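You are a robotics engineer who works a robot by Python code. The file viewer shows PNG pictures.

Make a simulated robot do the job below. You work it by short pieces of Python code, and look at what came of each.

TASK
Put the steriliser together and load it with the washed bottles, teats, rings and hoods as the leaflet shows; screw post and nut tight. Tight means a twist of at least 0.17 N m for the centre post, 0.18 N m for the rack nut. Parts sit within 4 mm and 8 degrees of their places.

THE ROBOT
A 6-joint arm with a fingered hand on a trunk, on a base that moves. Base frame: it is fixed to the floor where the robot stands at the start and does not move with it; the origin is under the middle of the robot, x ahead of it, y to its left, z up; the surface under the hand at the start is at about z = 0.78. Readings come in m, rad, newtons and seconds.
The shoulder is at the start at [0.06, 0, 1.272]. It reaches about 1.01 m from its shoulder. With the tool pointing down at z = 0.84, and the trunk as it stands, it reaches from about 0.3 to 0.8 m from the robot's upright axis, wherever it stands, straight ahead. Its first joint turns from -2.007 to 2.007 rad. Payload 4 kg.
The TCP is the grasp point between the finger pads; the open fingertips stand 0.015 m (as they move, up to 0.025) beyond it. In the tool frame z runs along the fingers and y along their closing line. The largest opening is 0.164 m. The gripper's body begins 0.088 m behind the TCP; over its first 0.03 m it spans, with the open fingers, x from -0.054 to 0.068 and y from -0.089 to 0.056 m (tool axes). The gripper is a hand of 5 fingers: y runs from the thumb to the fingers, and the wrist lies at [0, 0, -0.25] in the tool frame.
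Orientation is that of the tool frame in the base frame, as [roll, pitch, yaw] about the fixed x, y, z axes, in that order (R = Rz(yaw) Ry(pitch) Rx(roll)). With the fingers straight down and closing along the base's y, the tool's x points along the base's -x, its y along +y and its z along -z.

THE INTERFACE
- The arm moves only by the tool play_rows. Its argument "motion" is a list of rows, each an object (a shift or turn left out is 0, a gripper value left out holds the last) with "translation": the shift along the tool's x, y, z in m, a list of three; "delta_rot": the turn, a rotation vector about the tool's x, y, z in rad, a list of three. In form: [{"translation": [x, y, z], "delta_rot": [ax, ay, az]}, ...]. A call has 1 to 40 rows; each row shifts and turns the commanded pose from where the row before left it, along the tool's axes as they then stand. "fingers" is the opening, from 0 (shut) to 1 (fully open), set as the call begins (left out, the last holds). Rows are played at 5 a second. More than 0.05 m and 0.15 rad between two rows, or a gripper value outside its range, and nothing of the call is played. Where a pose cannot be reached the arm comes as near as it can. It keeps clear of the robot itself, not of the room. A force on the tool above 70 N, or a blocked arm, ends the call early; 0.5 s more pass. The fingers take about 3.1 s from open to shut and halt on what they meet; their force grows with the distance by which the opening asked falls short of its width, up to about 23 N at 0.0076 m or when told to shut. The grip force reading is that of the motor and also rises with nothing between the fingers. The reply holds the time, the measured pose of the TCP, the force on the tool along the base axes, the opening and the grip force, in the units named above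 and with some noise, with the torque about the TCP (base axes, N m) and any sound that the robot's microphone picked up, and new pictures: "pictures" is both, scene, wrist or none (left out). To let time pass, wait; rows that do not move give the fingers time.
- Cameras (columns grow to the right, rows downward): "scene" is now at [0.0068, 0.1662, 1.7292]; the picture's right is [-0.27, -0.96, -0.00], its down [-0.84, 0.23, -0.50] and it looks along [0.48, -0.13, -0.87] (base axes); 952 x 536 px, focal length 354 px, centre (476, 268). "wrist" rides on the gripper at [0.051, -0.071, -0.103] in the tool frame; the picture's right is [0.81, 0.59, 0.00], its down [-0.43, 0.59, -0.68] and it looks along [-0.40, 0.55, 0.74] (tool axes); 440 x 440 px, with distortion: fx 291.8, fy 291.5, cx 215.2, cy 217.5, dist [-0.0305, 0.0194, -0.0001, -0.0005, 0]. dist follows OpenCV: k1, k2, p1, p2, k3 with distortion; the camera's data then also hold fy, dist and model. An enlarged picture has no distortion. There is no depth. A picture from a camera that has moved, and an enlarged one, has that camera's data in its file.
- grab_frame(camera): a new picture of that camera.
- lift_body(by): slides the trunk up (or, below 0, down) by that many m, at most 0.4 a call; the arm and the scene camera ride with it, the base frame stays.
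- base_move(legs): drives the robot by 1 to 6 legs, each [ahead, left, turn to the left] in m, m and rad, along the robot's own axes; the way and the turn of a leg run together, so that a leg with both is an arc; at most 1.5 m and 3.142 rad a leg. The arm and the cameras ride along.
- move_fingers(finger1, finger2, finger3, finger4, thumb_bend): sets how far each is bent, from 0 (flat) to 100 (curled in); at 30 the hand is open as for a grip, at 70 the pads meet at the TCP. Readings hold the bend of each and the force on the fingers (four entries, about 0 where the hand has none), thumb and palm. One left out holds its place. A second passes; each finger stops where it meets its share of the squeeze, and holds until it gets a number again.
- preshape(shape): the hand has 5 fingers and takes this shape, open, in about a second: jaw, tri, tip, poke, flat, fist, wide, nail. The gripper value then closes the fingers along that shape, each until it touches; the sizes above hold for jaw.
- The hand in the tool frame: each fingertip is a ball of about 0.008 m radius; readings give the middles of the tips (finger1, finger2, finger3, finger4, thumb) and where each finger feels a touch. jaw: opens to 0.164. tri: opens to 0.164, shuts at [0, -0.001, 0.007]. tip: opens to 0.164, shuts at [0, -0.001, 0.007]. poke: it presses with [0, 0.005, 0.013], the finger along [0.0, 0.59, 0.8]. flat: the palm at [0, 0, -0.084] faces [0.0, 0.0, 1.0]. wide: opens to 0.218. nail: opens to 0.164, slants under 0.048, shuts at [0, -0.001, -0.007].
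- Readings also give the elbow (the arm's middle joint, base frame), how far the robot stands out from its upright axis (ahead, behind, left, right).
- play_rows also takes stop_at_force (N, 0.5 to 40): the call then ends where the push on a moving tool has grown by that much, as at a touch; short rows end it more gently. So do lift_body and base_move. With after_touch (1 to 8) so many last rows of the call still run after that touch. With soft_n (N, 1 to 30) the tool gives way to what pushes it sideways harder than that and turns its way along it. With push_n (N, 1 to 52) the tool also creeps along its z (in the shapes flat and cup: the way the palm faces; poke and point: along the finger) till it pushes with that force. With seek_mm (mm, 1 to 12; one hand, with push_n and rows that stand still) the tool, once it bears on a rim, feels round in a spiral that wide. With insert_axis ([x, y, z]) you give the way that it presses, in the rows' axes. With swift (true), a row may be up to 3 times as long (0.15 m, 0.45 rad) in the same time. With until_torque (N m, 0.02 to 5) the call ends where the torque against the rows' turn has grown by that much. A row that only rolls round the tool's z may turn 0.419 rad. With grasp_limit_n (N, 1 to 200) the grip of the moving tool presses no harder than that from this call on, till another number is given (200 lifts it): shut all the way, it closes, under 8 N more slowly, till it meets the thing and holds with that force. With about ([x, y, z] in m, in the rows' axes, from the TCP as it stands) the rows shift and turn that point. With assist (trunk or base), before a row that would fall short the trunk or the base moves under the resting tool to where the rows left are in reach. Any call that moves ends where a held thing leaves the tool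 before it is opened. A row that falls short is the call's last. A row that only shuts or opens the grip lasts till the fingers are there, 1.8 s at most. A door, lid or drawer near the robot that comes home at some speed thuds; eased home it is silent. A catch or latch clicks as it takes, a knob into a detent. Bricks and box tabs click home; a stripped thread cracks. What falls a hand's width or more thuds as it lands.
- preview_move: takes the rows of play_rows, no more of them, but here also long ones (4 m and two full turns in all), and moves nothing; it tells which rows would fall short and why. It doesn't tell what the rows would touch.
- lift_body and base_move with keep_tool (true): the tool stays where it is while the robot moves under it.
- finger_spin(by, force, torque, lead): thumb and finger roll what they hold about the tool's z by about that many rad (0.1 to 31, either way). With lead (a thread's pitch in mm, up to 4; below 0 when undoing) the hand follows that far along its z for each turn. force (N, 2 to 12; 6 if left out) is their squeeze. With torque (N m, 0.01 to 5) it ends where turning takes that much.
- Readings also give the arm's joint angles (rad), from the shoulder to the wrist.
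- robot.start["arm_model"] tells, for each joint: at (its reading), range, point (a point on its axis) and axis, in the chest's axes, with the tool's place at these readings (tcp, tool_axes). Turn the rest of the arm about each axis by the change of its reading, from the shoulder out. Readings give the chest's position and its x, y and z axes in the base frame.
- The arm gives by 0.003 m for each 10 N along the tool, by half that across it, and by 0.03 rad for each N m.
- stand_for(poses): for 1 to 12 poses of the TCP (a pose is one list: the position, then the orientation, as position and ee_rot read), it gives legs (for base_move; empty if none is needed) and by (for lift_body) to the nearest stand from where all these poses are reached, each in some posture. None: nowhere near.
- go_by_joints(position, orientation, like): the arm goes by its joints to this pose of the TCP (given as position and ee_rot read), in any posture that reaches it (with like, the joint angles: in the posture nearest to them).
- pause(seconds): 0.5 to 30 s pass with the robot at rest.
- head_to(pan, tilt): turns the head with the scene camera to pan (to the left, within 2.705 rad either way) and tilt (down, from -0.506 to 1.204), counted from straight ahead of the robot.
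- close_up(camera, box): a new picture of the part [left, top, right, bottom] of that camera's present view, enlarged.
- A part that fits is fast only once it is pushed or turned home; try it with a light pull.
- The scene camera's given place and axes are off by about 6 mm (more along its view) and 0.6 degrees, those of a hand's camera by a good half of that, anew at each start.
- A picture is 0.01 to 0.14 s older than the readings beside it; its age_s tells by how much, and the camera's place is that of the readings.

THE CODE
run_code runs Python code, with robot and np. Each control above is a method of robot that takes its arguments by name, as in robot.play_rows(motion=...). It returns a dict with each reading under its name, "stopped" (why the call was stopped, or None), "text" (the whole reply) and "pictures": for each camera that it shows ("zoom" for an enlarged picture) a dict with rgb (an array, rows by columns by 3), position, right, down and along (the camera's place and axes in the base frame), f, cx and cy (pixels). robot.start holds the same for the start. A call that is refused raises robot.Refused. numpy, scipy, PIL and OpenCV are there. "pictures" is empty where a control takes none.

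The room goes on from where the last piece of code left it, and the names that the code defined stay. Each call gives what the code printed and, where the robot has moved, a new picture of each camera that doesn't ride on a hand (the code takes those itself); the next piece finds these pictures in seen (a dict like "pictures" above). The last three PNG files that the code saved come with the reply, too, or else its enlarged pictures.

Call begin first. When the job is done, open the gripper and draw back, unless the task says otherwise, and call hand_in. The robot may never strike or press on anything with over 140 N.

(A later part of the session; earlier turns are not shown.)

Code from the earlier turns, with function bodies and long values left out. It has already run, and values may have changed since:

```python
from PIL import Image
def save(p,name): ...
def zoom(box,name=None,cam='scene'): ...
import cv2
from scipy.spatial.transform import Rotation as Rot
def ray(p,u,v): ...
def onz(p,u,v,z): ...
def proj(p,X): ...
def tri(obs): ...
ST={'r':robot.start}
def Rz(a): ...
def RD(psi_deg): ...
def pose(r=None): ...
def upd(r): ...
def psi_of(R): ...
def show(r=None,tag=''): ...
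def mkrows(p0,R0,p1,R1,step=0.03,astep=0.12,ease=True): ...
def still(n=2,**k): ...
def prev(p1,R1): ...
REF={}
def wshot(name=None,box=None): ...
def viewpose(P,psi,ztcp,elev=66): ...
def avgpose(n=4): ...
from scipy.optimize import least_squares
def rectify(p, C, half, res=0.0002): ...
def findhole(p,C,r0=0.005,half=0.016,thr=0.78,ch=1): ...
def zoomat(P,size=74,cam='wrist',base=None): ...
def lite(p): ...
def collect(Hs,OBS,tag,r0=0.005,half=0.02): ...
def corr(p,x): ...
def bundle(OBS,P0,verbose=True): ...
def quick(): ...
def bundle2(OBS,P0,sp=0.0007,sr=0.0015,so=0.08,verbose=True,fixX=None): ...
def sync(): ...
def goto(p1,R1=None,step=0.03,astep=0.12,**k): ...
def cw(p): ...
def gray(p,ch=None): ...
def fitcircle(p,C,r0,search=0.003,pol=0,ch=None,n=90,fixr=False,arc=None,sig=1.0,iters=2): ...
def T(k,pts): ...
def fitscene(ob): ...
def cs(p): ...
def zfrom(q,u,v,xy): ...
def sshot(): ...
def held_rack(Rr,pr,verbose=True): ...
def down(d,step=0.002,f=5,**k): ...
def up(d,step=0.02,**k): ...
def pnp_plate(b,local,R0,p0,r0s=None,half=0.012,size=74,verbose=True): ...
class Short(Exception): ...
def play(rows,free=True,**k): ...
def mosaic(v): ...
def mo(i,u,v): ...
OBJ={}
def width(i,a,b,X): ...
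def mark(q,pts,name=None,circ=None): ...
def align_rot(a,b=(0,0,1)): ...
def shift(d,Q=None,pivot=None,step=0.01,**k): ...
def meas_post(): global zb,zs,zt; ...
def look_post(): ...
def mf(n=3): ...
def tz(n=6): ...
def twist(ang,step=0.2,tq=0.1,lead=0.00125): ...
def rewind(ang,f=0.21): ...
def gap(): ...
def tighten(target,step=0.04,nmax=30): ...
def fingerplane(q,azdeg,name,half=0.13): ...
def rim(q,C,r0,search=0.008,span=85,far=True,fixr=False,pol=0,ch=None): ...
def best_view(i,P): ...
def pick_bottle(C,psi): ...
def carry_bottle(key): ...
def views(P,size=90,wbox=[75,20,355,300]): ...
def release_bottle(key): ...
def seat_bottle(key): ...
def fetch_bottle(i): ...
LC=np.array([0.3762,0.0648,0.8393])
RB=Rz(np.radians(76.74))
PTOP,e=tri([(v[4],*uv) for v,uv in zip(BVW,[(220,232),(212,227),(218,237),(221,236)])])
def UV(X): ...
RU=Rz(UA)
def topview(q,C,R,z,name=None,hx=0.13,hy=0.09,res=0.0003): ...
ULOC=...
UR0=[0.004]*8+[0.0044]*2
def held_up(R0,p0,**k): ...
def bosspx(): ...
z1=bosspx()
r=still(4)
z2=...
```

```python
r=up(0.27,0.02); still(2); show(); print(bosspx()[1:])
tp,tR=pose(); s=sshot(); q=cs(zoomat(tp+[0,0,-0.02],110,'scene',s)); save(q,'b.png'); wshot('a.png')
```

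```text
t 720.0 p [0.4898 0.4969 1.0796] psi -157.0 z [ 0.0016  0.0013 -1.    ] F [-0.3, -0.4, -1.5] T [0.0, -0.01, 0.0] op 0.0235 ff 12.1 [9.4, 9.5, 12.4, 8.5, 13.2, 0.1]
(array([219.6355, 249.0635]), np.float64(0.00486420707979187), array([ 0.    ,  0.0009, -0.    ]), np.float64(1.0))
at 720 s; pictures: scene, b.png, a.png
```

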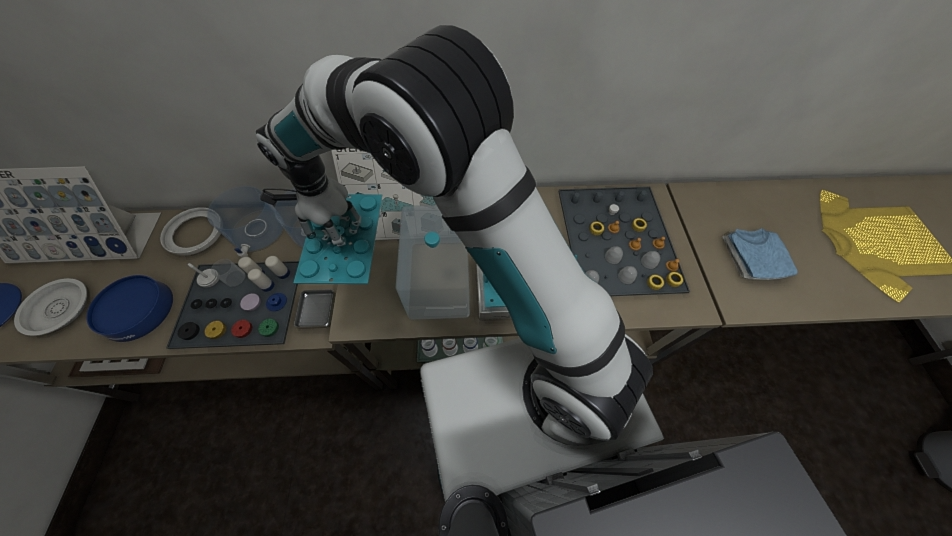

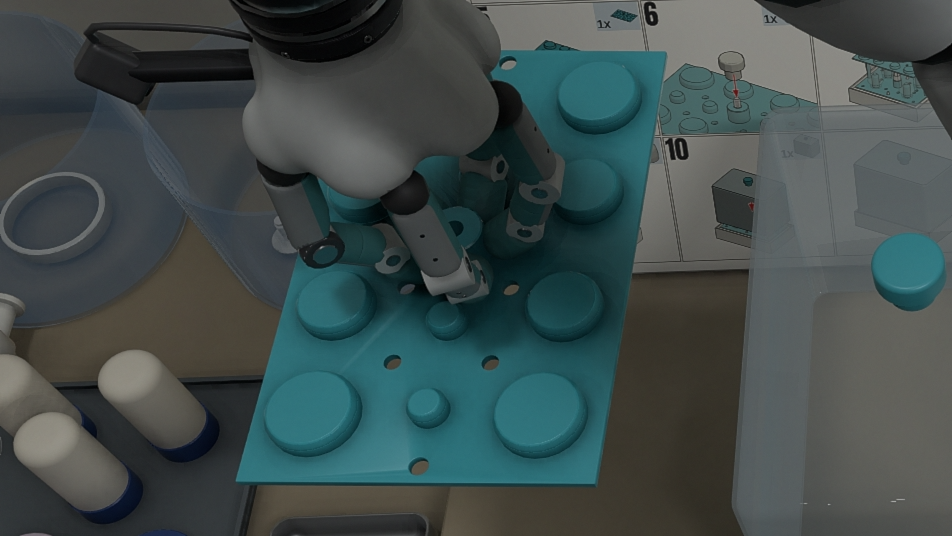

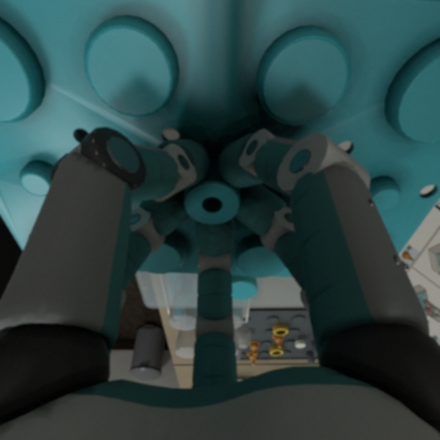

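```python
def pnp_manual(obs,R0,p0):
    def res(x):
        R=Rot.from_rotvec(x[3:]).as_matrix()@R0
        return np.concatenate([proj(q,p0+x[:3]+R@np.array(X))[0]-uv for q,uv,X in obs])
    s=least_squares(res,np.zeros(6),x_scale=0.001); R=Rot.from_rotvec(s.x[3:]).as_matrix()@R0
    print('p',p0+s.x[:3],'yaw',np.degrees(np.arctan2(R[1,0],R[0,0])),'n',R[:,2],'rms px',s.fun.std()); return p0+s.x[:3],R
ob=[(q,np.array(uv,float),X) for uv,X in [((508.5,63.5),(0.1125,0,0)),((419,466),(-0.1125,0,0)),((392.5,362),(-0.0602,0.0221,0)),((490.5,363),(-0.0602,-0.0221,0)),((511.5,289),(-0.0201,-0.0241,0)),((407,289),(-0.0201,0.0241,0)),((666,52),(0.12,-0.078,0)),((596.5,483.5),(-0.12,-0.078,0)),((236,480.5),(-0.12,0.078,0))]]
pp,RR=pnp_manual(ob,RU,tp+[0,0,-0.015]); UHp=tR.T@(pp-tp); UHR=tR.T@RR; print(UHp)
# tool orientation that puts the rack level at the lower rack's heading
Rt=RB@UHR.T; print(psi_of(Rt),Rt[:,2])
goto([0.43,0.30,1.08],-157,step=0.02)
goto([0.40,0.13,1.08],Rt,step=0.015,astep=0.08)
goto([LC[0],LC[1],1.03],Rt,step=0.012); still(2); show(); print(bosspx()[1:])
tp,tR=pose(); s=sshot(); q=cs(zoomat(np.r_[LC[:2],0.99],100,'scene',s)); save(q,'b.png'); wshot('a.png')
```

```text
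p [0.4911 0.4976 1.063 ] yaw -15.600713625782992 n [-0.0191 -0.0029  0.9998] rms px 0.6496954210802236
[ 0.0014 -0.0001  0.0166]
-64.68823435805609 [ 0.0023 -0.0174 -0.9998]
 t 731.3 p [0.3761 0.0643 1.0296] psi -64.6 z [-0.003  -0.0114 -0.9999] F [0.3, -0.6, -1.6] T [0.03, 0.03, 0.02] op 0.023 ff 12.4 [9.3, 9.0, 12.7, 8.5, 13.8, 0.1]
(array([225.0378, 248.7612]), np.float64(0.004846956366113651), array([ 0.0004,  0.0013, -0.    ]), np.float64(1.0))
at 731 s; pictures: scene, b.png, a.png
```

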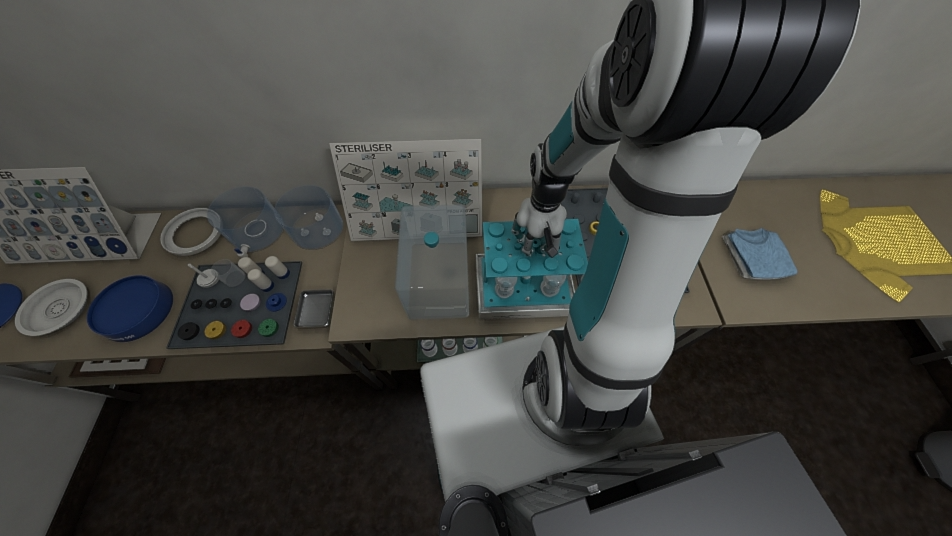

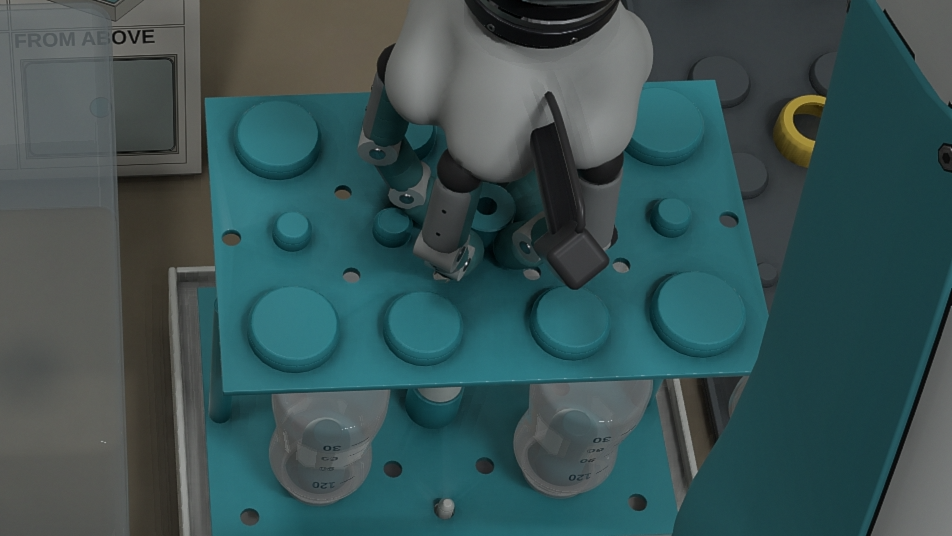

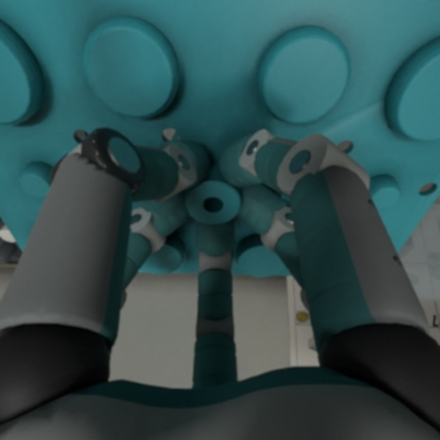

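```python
def refine(q,uv,z,r0):
    P=onz(q,*uv,z); f=fitcircle(q,P,r0,0.0015,pol=0,ch=[-1,1,0],iters=2)
    if f is not None and f[2]>0.5 and abs(f[1]-r0)<0.0005 and np.linalg.norm(f[0]-P)<0.001: return proj(q,f[0])[0]
    return np.array(uv,float)
def two_racks(q,upts,lpts,zu):
    ob=[(q,refine(q,uv,zu+X[2],0.0042) if abs(X[1])<0.07 else np.array(uv,float),X) for uv,X in upts]
    pp,RR=pnp_manual(ob,RB,np.r_[LC[:2],zu])
    d=np.array([onz(q,*refine(q,uv,LC[2],0.005),LC[2])-(LC+RB@np.array(X)) for uv,X in lpts]); print('lower err',d.mean(0),d.std(0))
    print('upper - post',pp-d.mean(0)-PTOP); return pp-d.mean(0),RR
pp,RR=two_racks(q,[((231,237),(0.1125,0,0)),((729,219),(-0.1125,0,0)),((343,191),(0.0602,-0.0221,0)),((351,274),(0.0602,0.0221,0)),((621,265),(-0.0602,0.0221,0)),((487,205),(0,0,0.0177)),((205,98),(0.12,-0.078,0)),((715,80),(-0.12,-0.078,0)),((223,391),(0.12,0.078,0))],
 [((249,517),(0.1,0.06,0)),((637,502),(-0.1,0.06,0)),((393,469),(0.024,0.036,0)),((485,465),(-0.024,0.036,0))],1.013)
print(tp+tR@UHp, tR@np.array([0.0004,0.0013,0]))
```

```text
p [0.3754 0.0635 1.0109] yaw 76.77751355686256 n [0.003  0.0033 1.    ] rms px 0.49305497614833993
lower err [-0.0008  0.0002  0.    ] [0.0002 0.0002 0.    ]
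upper - post [ 0.0003 -0.0014  0.026 ]
[0.3754 0.0654 1.013 ] [ 0.001   0.0009 -0.    ]
at 731 s; pictures: none, as the robot has not moved
```

```python
shift([0,0.0005,-0.015],step=0.005); r=down(0.048,0.0015,3.5); show()
tp,tR=pose(); s=sshot(); q=cs(zoomat(np.r_[LC[:2],0.96],100,'scene',s)); save(q,'b.png'); wshot('a.png')
```

```text
STOPPED: stopped in row 30: the force on the tool changed by as much as was asked; the commanded pose now lies on the row's line, as far along as the tool got
 t 739.3 p [0.3758 0.0652 0.9724] psi -64.6 z [-0.003  -0.0114 -0.9999] F [-0.4, -0.4, -0.4] T [0.01, 0.0, 0.01] op 0.0229 ff 12.1 [9.1, 9.4, 13.0, 8.7, 13.5, 0.1]
at 739 s; pictures: scene, b.png, a.png
```

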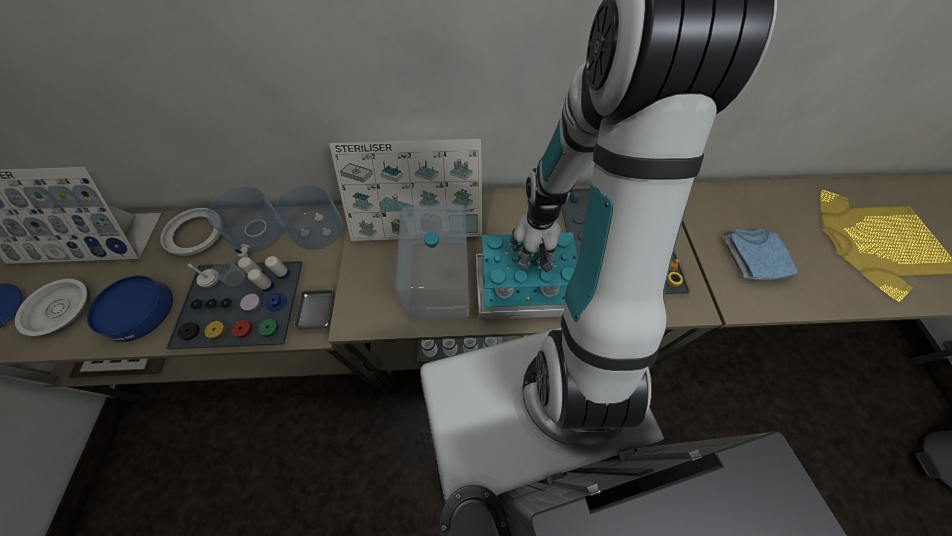

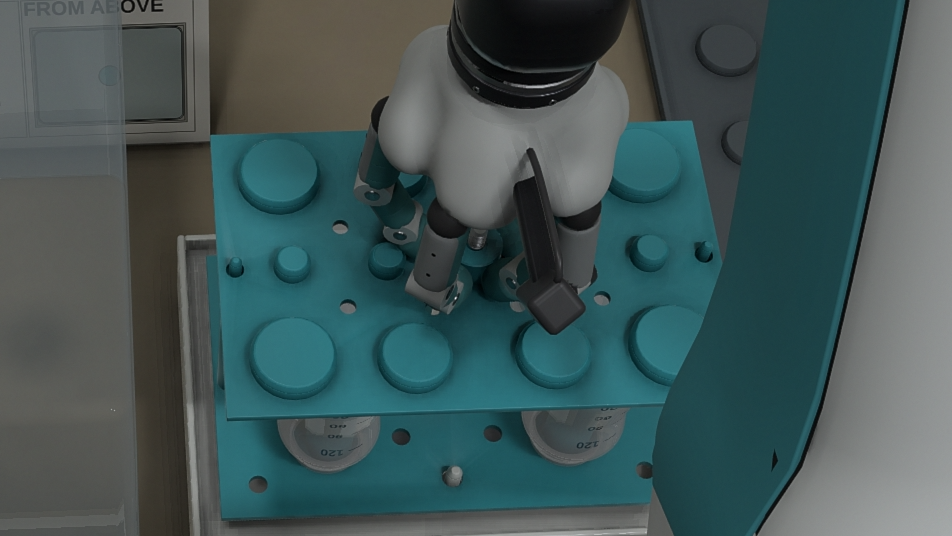

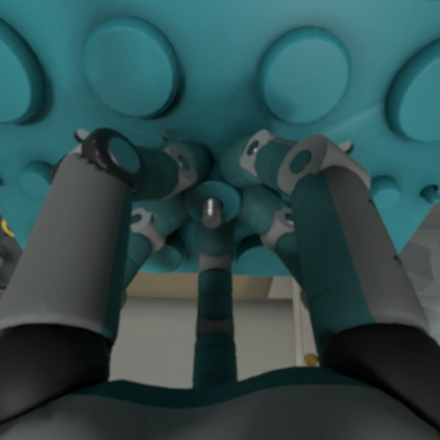

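```python
still(3,fingers=0.22); still(1); up(0.025,0.006); goto([LC[0]+0.02,LC[1],1.10],-67)
r=upd(robot.base_move(legs=[[-0.04,-0.195,0]],keep_tool=True)); sync(); show(); print(r['robot x, y, heading'])
upd(robot.preshape(shape='tri')); still(2,fingers=1)
TC=np.r_[LC[:2],0.954]; TV=[]
seatL=dict(T=[(a,0) for a in(0.085,0.04,-0.04,-0.085)],R=[(a,b) for a in(0.032,-0.032) for b in(-0.052,0.052)],H=[(a,b) for a in(0.088,-0.088) for b in(-0.05,0.05)])
for psi in (-15,-67,-120,-165):
    goto(viewpose(TC,psi,1.13,68),psi); still(2); b=wshot(); r=pnp_plate(b,ULOC[:8],RB,TC,UR0)
    TV.append((b,r,{(k,i):(lambda z:None if z is None else cw(z))(zoomat(TC+RB@np.array([*ab,0.007]),74,base=b)) for k in seatL for i,ab in enumerate(seatL[k])},wshot(None,[75,0,355,280]),cw(zoomat(TC+[0,0,0.025],74,base=b))))
Image.fromarray(np.hstack([v[3]['rgb'] for v in TV])).save('a.png')
Image.fromarray(np.hstack([TV[1][2][k]['rgb'] for k in [('T',1),('R',0),('H',0)]]+[TV[1][4]['rgb']])).save('b.png')
```

```text
t 748.9 p [0.3968 0.0669 1.1006] psi -67.1 z [ 0.0067 -0.0015 -1.    ] F [0.9, -0.6, 0.0] T [0.04, 0.01, -0.02] op 0.0368 ff 0.0 [0.0, 0.1, 0.0, 0.0, 0.0, 0.0]
[-0.0787, -0.0359, -0.003]
8 p [0.3749 0.0664 0.9549] yaw 76.6285754656108 n [-0.0003  0.0015  1.    ] rms 0.029571724500217247
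8 p [0.3767 0.0651 0.9553] yaw 76.6143056980938 n [0.0002 0.0003 1.    ] rms 0.017982688335191864
8 p [0.3755 0.0646 0.9561] yaw 76.52916564841271 n [0.0017 0.0005 1.    ] rms 0.025581714525050956
8 p [0.3767 0.0654 0.9556] yaw 76.57541876986397 n [-0.0005 -0.001   1.    ] rms 0.02823414620061001
at 762 s; pictures: scene, a.png, b.png
```

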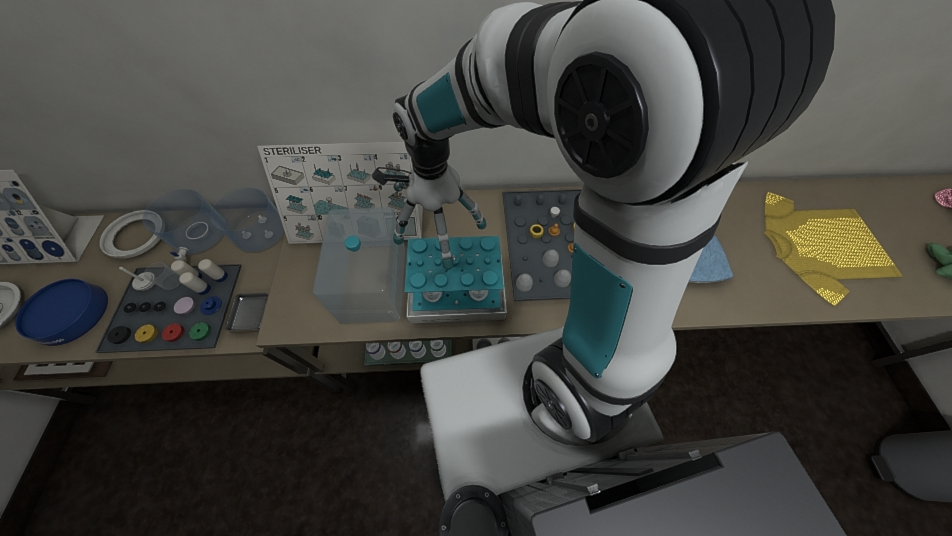

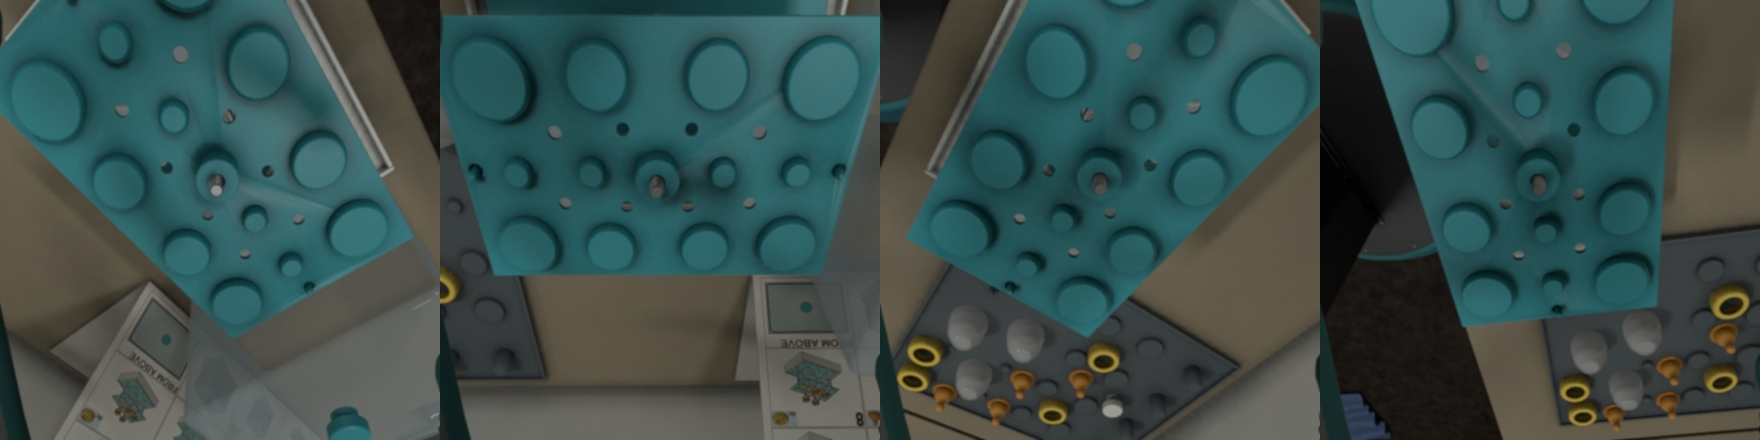

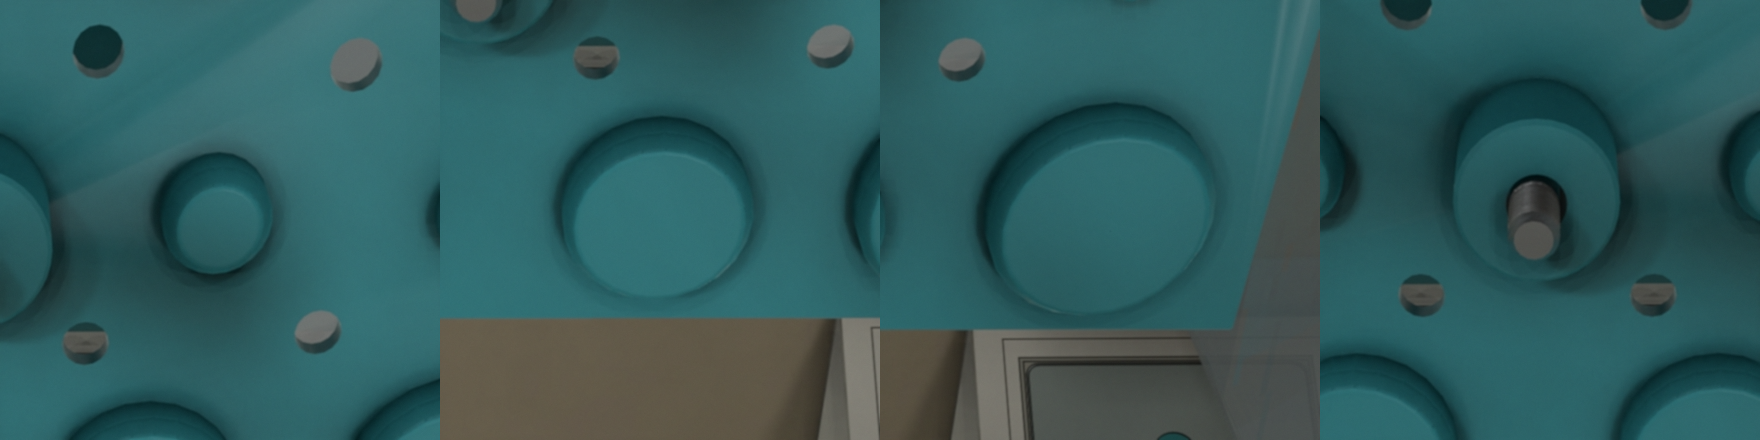

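```python
TC=np.array([0.3760,0.0653,0.9555]); RT=Rz(np.radians(76.59))
r0s=dict(T=0.009,R=0.0175,H=0.0205)
for k in seatL:
    for i,ab in enumerate(seatL[k]):
        out=[]
        for b,r,zs_,_,_ in TV:
            q=zs_[(k,i)]
            if q is None: continue
            f=rim(q,r[0]+r[1]@np.array([*ab,0]),r0s[k],0.003,span=85,far=False,pol=1,ch=1)
            if f is not None and f[2]>0.5: out.append(np.r_[(r[1].T@(f[0]-r[0]))[:2],f[1]])
        print(k,ab,len(out),np.median(out,0) if out else None,np.std(out,0) if out else None)
b,r,zs_,_,_=TV[1]
for k,uv in [(('T',1),(220,227)),(('R',0),(219,222)),(('H',0),(222,224))]:
    print(k,zfrom(zs_[k],*uv,r[0]+r[1]@np.array([*seatL[k[0]][k[1]],0]))[2]-r[0][2])
NUT=OBJ['nut'].copy()
goto([0.45,-0.1,1.12],-67); goto([NUT[0],NUT[1],1.0],-67); upd(robot.preshape(shape='jaw')); still(4,fingers=0.27)
NV=[]
for psi in (-157,-67):
    goto([NUT[0],NUT[1],0.87],psi,step=0.02); still(2); b=wshot(); NV.append(cw(zoomat(NUT-[0,0,0.01],80,base=b)))
s=sshot(); q=cs(zoomat(NUT,60,'scene',s))
Image.fromarray(np.hstack([b['rgb']]+[mark(q_,[NUT],None,[(NUT,0.015)]) for q_ in NV])).save('a.png')
```

```text
T (0.085, 0) 3 [ 0.0849 -0.0003  0.0088] [0.0005 0.0013 0.0004]
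T (0.04, 0) 4 [ 0.0397 -0.0005  0.0092] [0.0005 0.0004 0.0005]
T (-0.04, 0) 4 [-0.041  -0.0009  0.0099] [0.0006 0.0002 0.0005]
T (-0.085, 0) 4 [-0.0857 -0.0003  0.0092] [0.0003 0.0003 0.0003]
R (0.032, -0.052) 4 [ 0.0319 -0.0529  0.0179] [0.0001 0.0005 0.0005]
R (0.032, 0.052) 4 [0.0311 0.0518 0.0177] [0.0006 0.0005 0.0008]
R (-0.032, -0.052) 3 [-0.0323 -0.0524  0.0174] [0.0001 0.     0.    ]
R (-0.032, 0.052) 4 [-0.0328  0.0521  0.0174] [0.0005 0.0005 0.0006]
H (0.088, -0.05) 3 [ 0.0879 -0.051   0.021 ] [0.0002 0.0004 0.0004]
H (0.088, 0.05) 2 [0.0874 0.05   0.0204] [0.     0.0001 0.0001]
H (-0.088, -0.05) 2 [-0.0887 -0.0508  0.0208] [0.0001 0.0001 0.0001]
H (-0.088, 0.05) 1 [-0.0866  0.0469  0.0204] [0. 0. 0.]
('T', 1) 0.008736308036578322
('R', 0) 0.00761170174921999
('H', 0) 0.007523527901821314
at 782 s; pictures: scene, a.png
```

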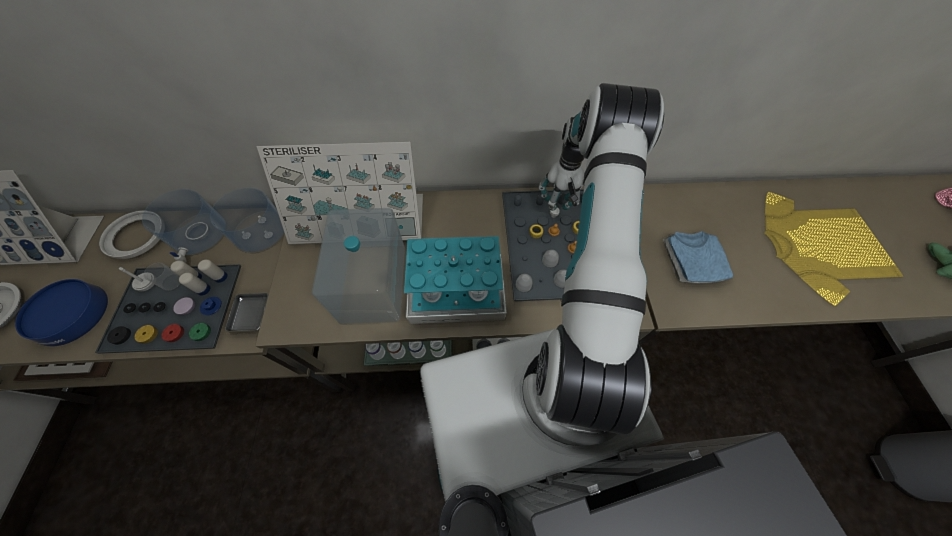

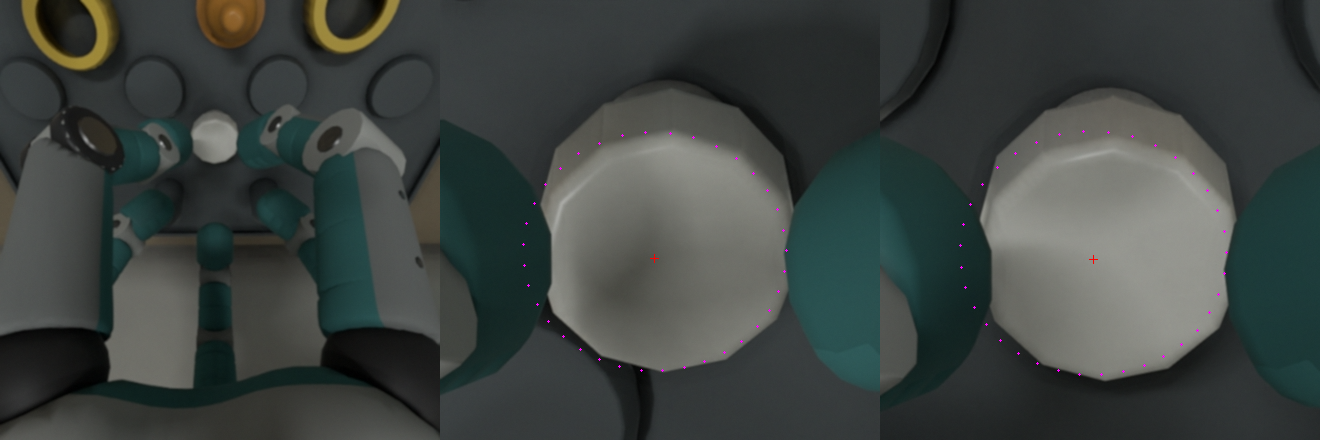

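```python
NUT,e=tri([(NV[0],228,257),(NV[1],229,267)]); print(NUT,e)
NUT=np.array([0.5658,-0.3139,0.8095])
goto([NUT[0],NUT[1],0.83],-67,step=0.01); r=goto([NUT[0],NUT[1],0.8095],-67,step=0.004,stop_at_force=2.5); show()
still(4,fingers=0,grasp_limit_n=9); r=still(3); show(); print(r['fingertips']); zN=pose()[0][2]
i0=wshot(None,[155,140,275,260])
up(0.025,0.004,stop_at_force=5); up(0.03); still(2); show(); i1=wshot(None,[155,140,275,260])
Image.fromarray(np.hstack([i0['rgb'],i1['rgb'],wshot()['rgb']])).save('a.png')
```

```text
[ 0.5656 -0.3141  0.8106] [0.0008, 0.0008]
 t 786.1 p [ 0.5667 -0.3138  0.8101] psi -67.0 z [-0.0009  0.0007 -1.    ] F [0.0, -0.3, 0.3] T [-0.01, -0.01, 0.0] op 0.0441 ff 0.1 [0.1, 0.0, 0.0, 0.1, 0.1, 0.1]
 t 788.7 p [ 0.5667 -0.3138  0.8101] psi -67.0 z [-0.0028 -0.0001 -1.    ] F [-1.0, -0.4, 1.1] T [-0.02, 0.03, 0.02] op 0.0216 ff 8.7 [7.2, 9.3, 9.0, 8.2, 10.2, 0.0]
[[0.0174, -0.0053, 0.0062], [0.0115, 0.0176, 0.0073], [-0.0141, 0.0181, 0.0064], [-0.0195, -0.0061, 0.0077], [0.0002, -0.0182, 0.007]]
 t 792.0 p [ 0.5666 -0.3138  0.8634] psi -67.0 z [-0.0009  0.0007 -1.    ] F [0.5, 0.0, -0.2] T [0.01, -0.04, 0.02] op 0.0215 ff 9.1 [7.0, 10.0, 9.7, 8.5, 10.0, 0.0]
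at 792 s; pictures: scene, a.png
```

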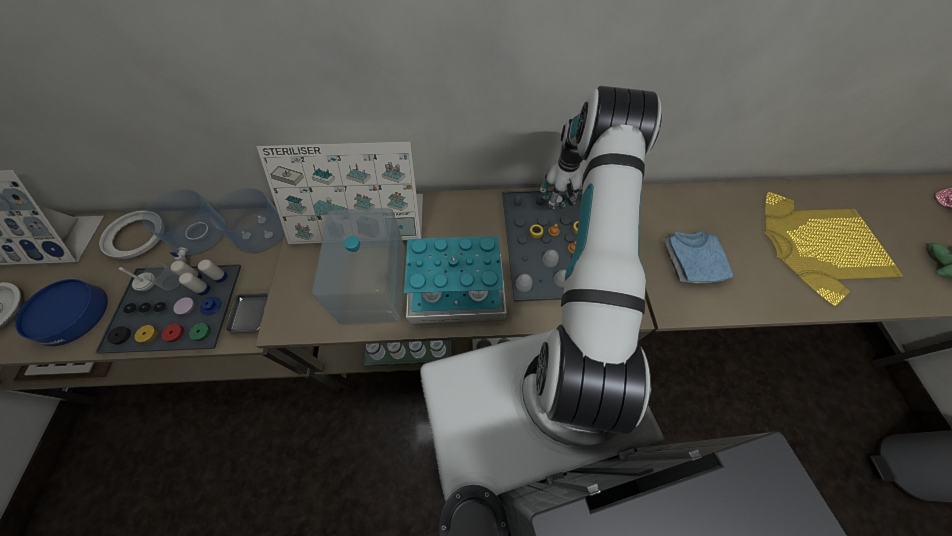

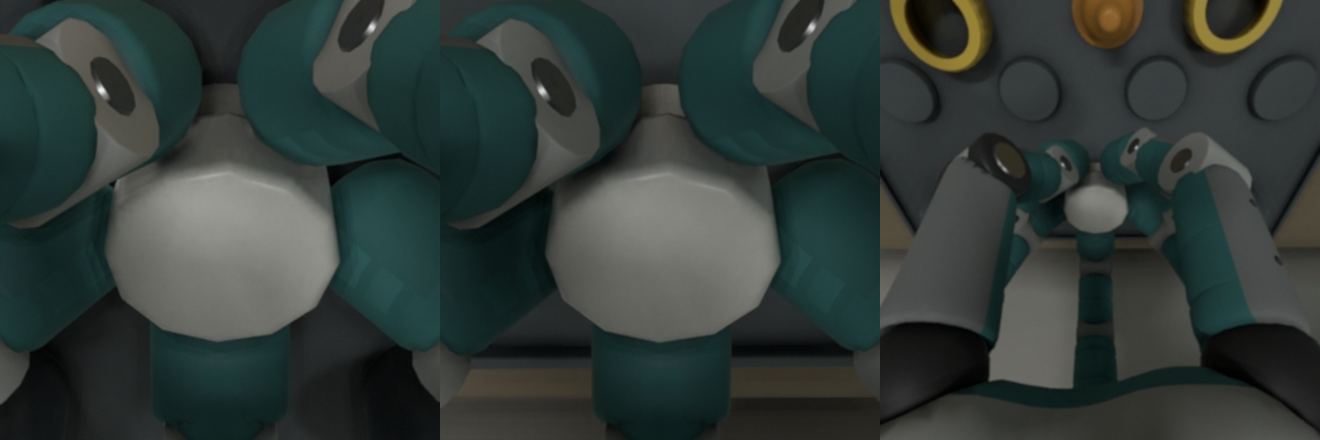

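```python
tp,tR=pose(); X=onz(cw(i1),222,251,tp[2]-0.0003); NH=tR.T@(X-tp); print(NH)
goto([0.53,-0.26,1.07],-67); goto([0.42,0.0,1.07],-13)
off=RD(-13)@np.array([NH[0],NH[1],0]); goto([PTOP[0]-off[0],PTOP[1]-off[1],1.035],-13,step=0.012); still(2); show()
def meas_nut():
    tp,tR=pose(); b=wshot(); r=pnp_plate(b,ULOC[:8],RT,TC,UR0); zt=cw(wshot(None,[155,110,275,230]))
    N=tp+tR@np.array([NH[0],NH[1],0.026])
    if r is not None: print('nut - stud',N-(r[0]+PTOP-TC))
    s=sshot(); q=cs(zoomat(np.r_[TC[:2],0.99],70,'scene',s))
    Image.fromarray(np.hstack([b['rgb'],mark(zt,[PTOP],None,[(N,0.009)])])).save('a.png'); mark(q,[PTOP],'b.png',[(N,0.009)])
meas_nut()
```

```text
[-0.002   0.0051  0.0003]
 t 801.3 p [0.372  0.0608 1.0354] psi -12.9 z [ 0.0019 -0.0008 -1.    ] F [0.6, 0.0, -0.4] T [-0.02, 0.01, 0.03] op 0.0218 ff 9.0 [6.2, 9.9, 9.4, 9.0, 8.5, 0.0]
4 p [0.376  0.0654 0.9565] yaw 76.61783334893235 n [ 0.0015 -0.0049  1.    ] rms 0.008852343351481579
nut - stud [-0.0007  0.0006  0.0235]
at 801 s; pictures: scene, a.png, b.png
```

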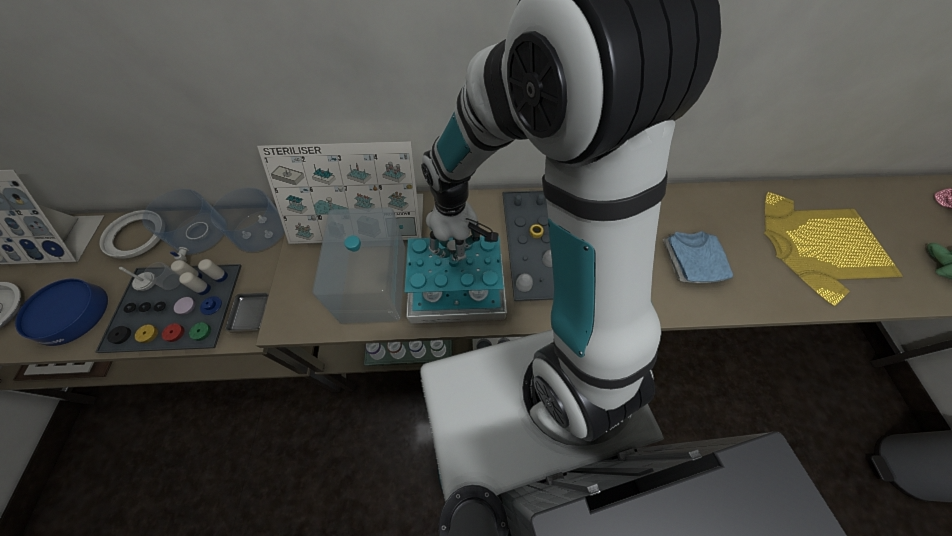

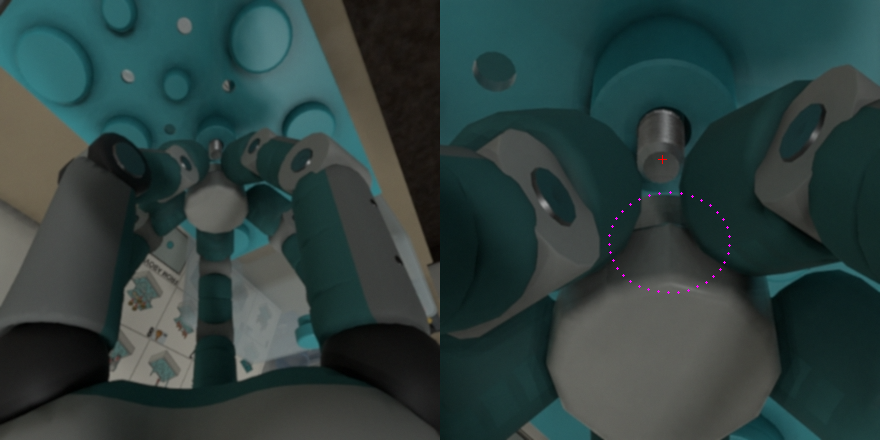

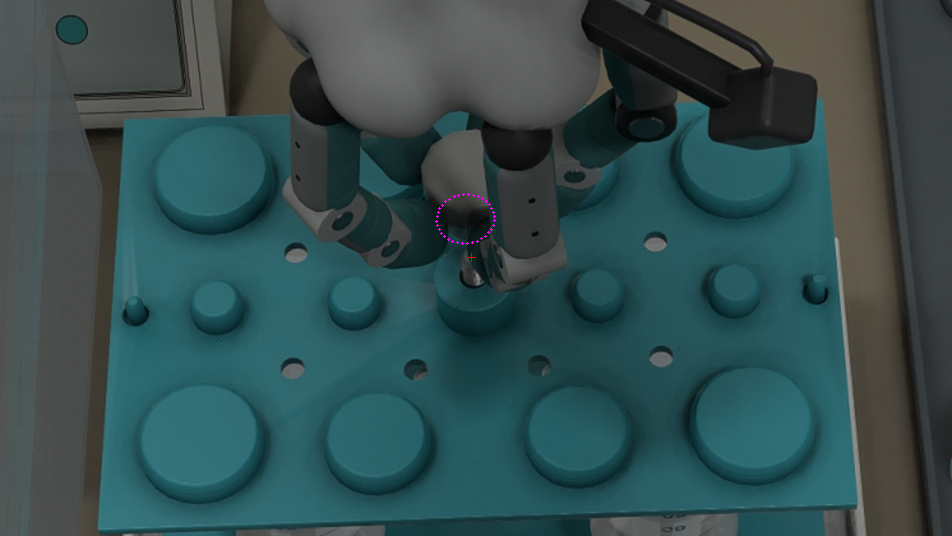

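```python
NS=[]
for psi in (23,-67,-157):
    goto([PTOP[0],PTOP[1],1.04],psi,astep=0.14); still(2); tp,tR=pose(); s=sshot(); q=cs(zoomat(np.r_[TC[:2],1.02],60,'scene',s)); NS.append((q,tp,tR,cw(wshot(None,[155,140,275,260]))))
    print(ST['r']['fingertips'])
ims=[]
for q,tp,tR,w in NS:
    im=mark(q,[PTOP,tp],None,[(tp+tR@np.array([-0.001,0.002,-0.003]),0.015)]); u,v=proj(q,tp)[0]
    ims.append(cv2.resize(im[130:400,340:610],None,fx=2,fy=2,interpolation=cv2.INTER_CUBIC))
Image.fromarray(np.clip(np.hstack(ims)*1.5,0,255).astype(np.uint8)).save('a.png')
q,tp,tR,w=NS[-1]; Image.fromarray(np.hstack([mark(w,[tp],None,[(tp+tR@np.array([-0.001,0.002,zz]),0.015)]) for zz in (-0.003,-0.005)])).save('b.png')
```

```text
[[0.0183, -0.0062, 0.0056], [0.012, 0.0163, 0.0074], [-0.0141, 0.0181, 0.0064], [-0.0191, -0.0061, 0.0059], [0.0002, -0.0182, 0.007]]
[[0.0183, -0.0062, 0.0056], [0.012, 0.0163, 0.0074], [-0.0141, 0.0181, 0.0064], [-0.0191, -0.0061, 0.0059], [0.0002, -0.0182, 0.007]]
[[0.0183, -0.0062, 0.0056], [0.012, 0.0163, 0.0074], [-0.0141, 0.0181, 0.0064], [-0.0191, -0.0061, 0.0059], [0.0002, -0.0182, 0.007]]
at 813 s; pictures: scene, a.png, b.png
```

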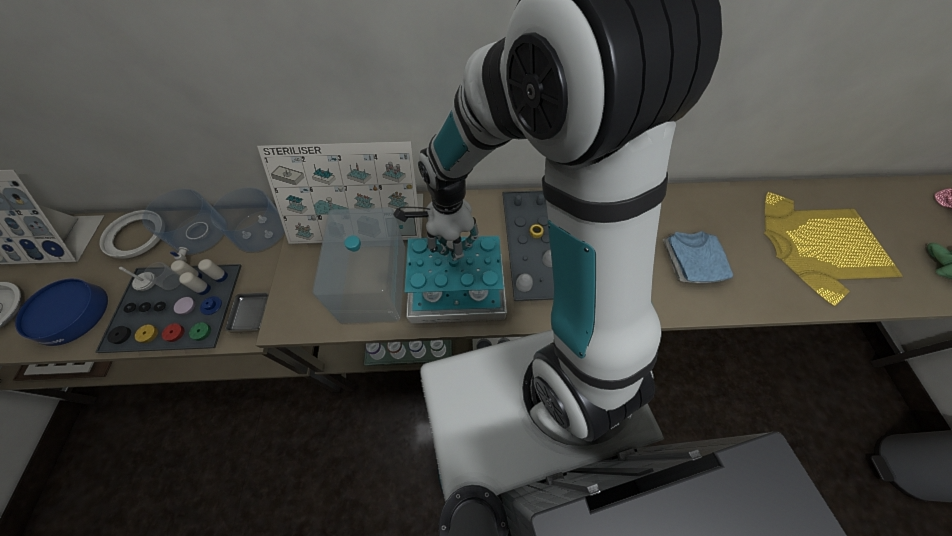

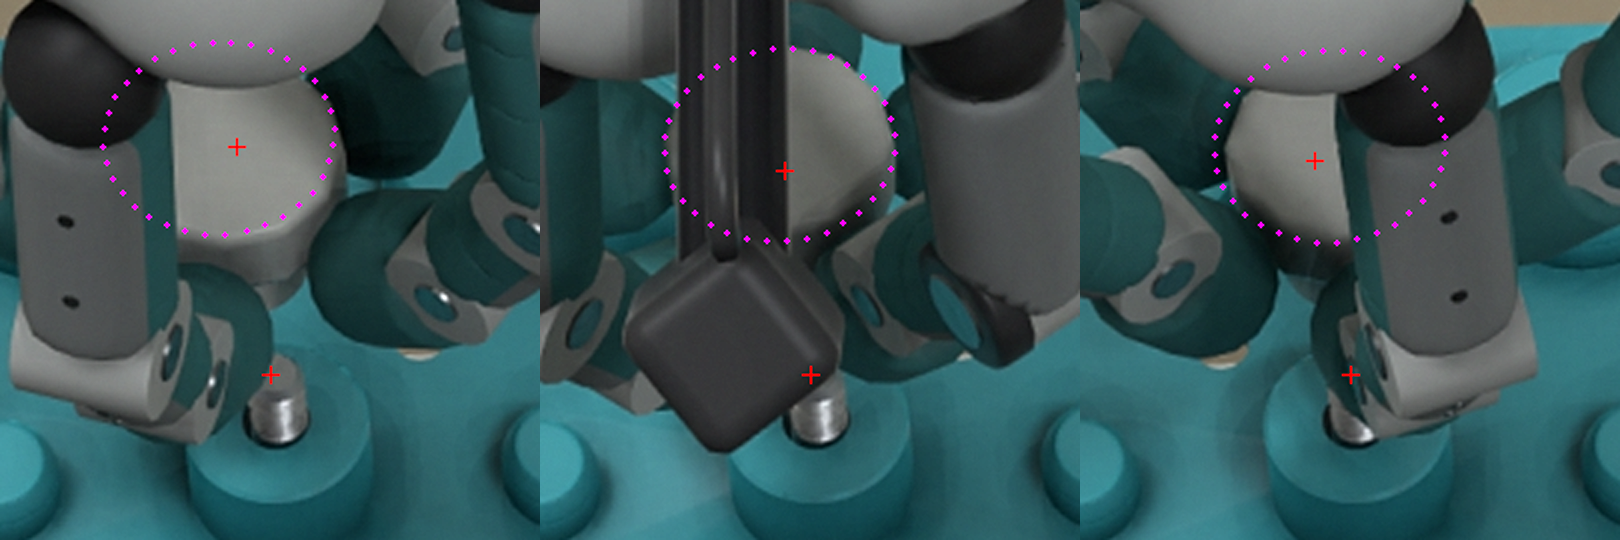

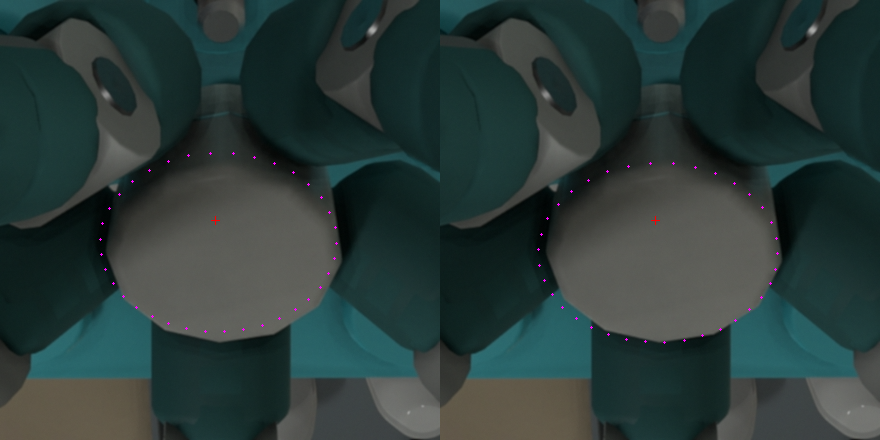

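```python
NH=np.array([-0.0008,0.0025,0]); off=RD(-13)@NH
goto([PTOP[0]-off[0],PTOP[1]-off[1],1.035],-13,astep=0.14); goto([PTOP[0]-off[0],PTOP[1]-off[1],1.018],-13,step=0.005); still(2); show()
tp,tR=pose(); b=wshot(); r=pnp_plate(b,ULOC[:8],RT,TC,UR0)
N=tp+tR@(NH+[0,0,0.022]); 
if r is not None: print(N-(r[0]+PTOP-TC))
print(N-PTOP)
r=down(0.024,0.001,2.5); show()
s=sshot(); q=cs(zoomat(np.r_[TC[:2],0.99],60,'scene',s)); save(q,'b.png')
Image.fromarray(np.hstack([wshot()['rgb'],wshot(None,[155,120,275,240])['rgb']])).save('a.png')
```

```text
t 819.6 p [0.3739 0.0628 1.0177] psi -12.9 z [-0.0035 -0.0019 -1.    ] F [-1.1, 0.3, -0.3] T [0.02, -0.01, 0.01] op 0.021 ff 9.2 [5.6, 10.6, 10.2, 8.8, 9.4, 0.1]
4 p [0.377  0.0655 0.9551] yaw 76.564674620579 n [ 0.0024 -0.0044  1.    ] rms 0.008430559214020025
[-0.0017  0.0001  0.0112]
[-0.0007  0.0003  0.0108]
STOPPED: stopped in row 16: the force on the tool changed by as much as was asked; the commanded pose now lies on the row's line, as far along as the tool got
 t 823.4 p [0.3732 0.0625 1.0036] psi -12.9 z [-0.0035 -0.0019 -1.    ] F [0.2, -1.3, -0.9] T [-0.01, 0.01, 0.03] op 0.021 ff 8.9 [5.7, 9.6, 9.7, 8.4, 9.8, 0.0]
at 823 s; pictures: scene, b.png, a.png
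```

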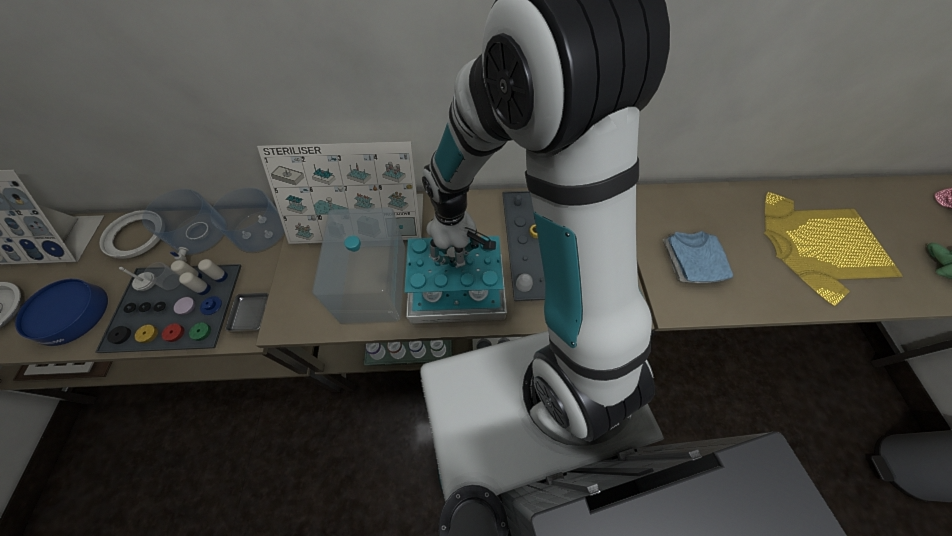

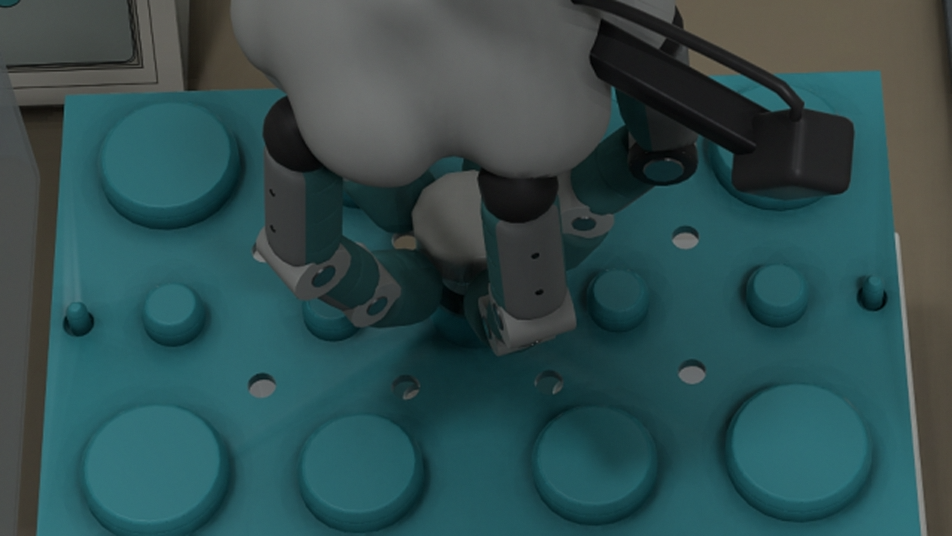

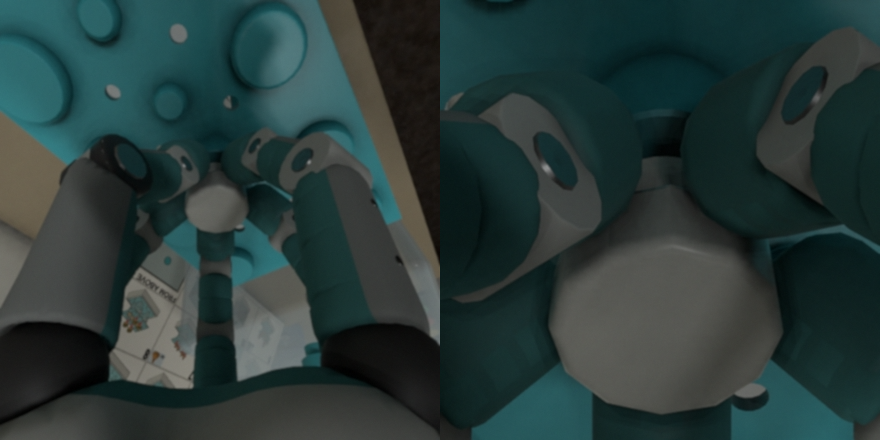

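```python
def nutgap(v_neck,v_boss,w):
    az=np.arctan2(*(w['position']-PTOP)[[1,0]]); e=np.array([np.cos(az),np.sin(az),0])
    zb_=zfrom(w,221,v_boss,PTOP+0.013*e); zn=zfrom(w,221,v_neck,PTOP+0.009*e); print(zb_,zn,'gap',zn[2]-zb_[2])
w=cw(wshot(None,[155,120,275,240])); nutgap(157,111,w)
print(mf(4))
# neck radius from the survey
q=cs(REF['bot']); print(np.linalg.norm(onz(q,443,277,0.79)-onz(q,477,280,0.79)))
im=zoom([440,215,500,275],None,'scene')
save(wshot(None,[178,125,252,199]),'a.png')
```

```text
[0.3647 0.0576 0.9749] [0.3678 0.0602 0.9806] gap 0.0056683942064783555
[ 0.29 -1.6  -0.24]
0.01830762184322158
at 825 s; pictures: scene, a.png
```

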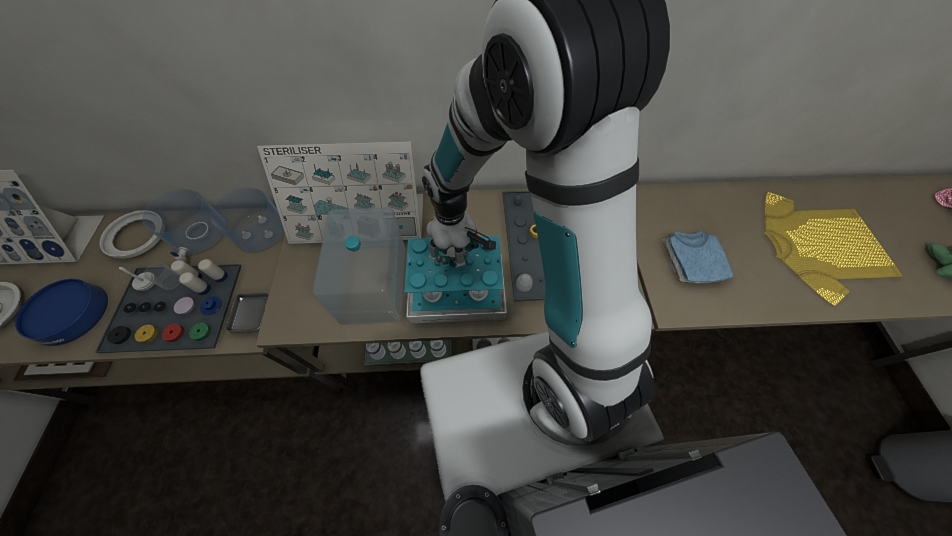

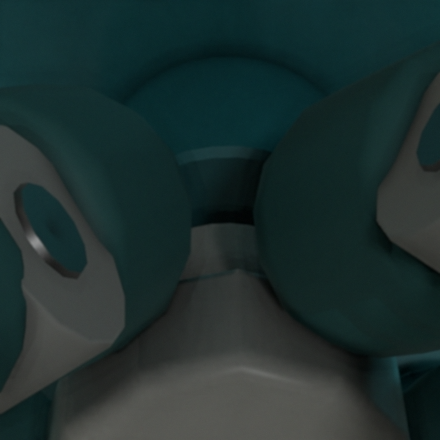

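```python
q0=ST['r']['joint angles'][6]
r=play([{'delta_rot':[0,0,0.12]}]*31,about=[NH[0],NH[1],0.0],push_n=2.5,until_torque=0.12); print(r['text'].split('bend')[0], r['joint angles'][6]-q0)
print(mf(),tz())
w=cw(wshot(None,[155,120,275,240])); Image.fromarray(np.hstack([wshot()['rgb'],w['rgb']])).save('a.png')
```

```text
time: 831.5
position: [0.3783, 0.0661, 1.0007]
ee_rot: [3.14, 0.0, -0.809]
wrist_force: [-1.3, -2.4, 1.9]
wrist_torque: [-0.07, 0.01, 0.04]
opening: 0.0211
finger_force: 8.9
shape: jaw
 3.721
[-0.75 -1.76  2.61] [-0.0383 -0.015   0.0133]
at 837 s; pictures: scene, a.png
```

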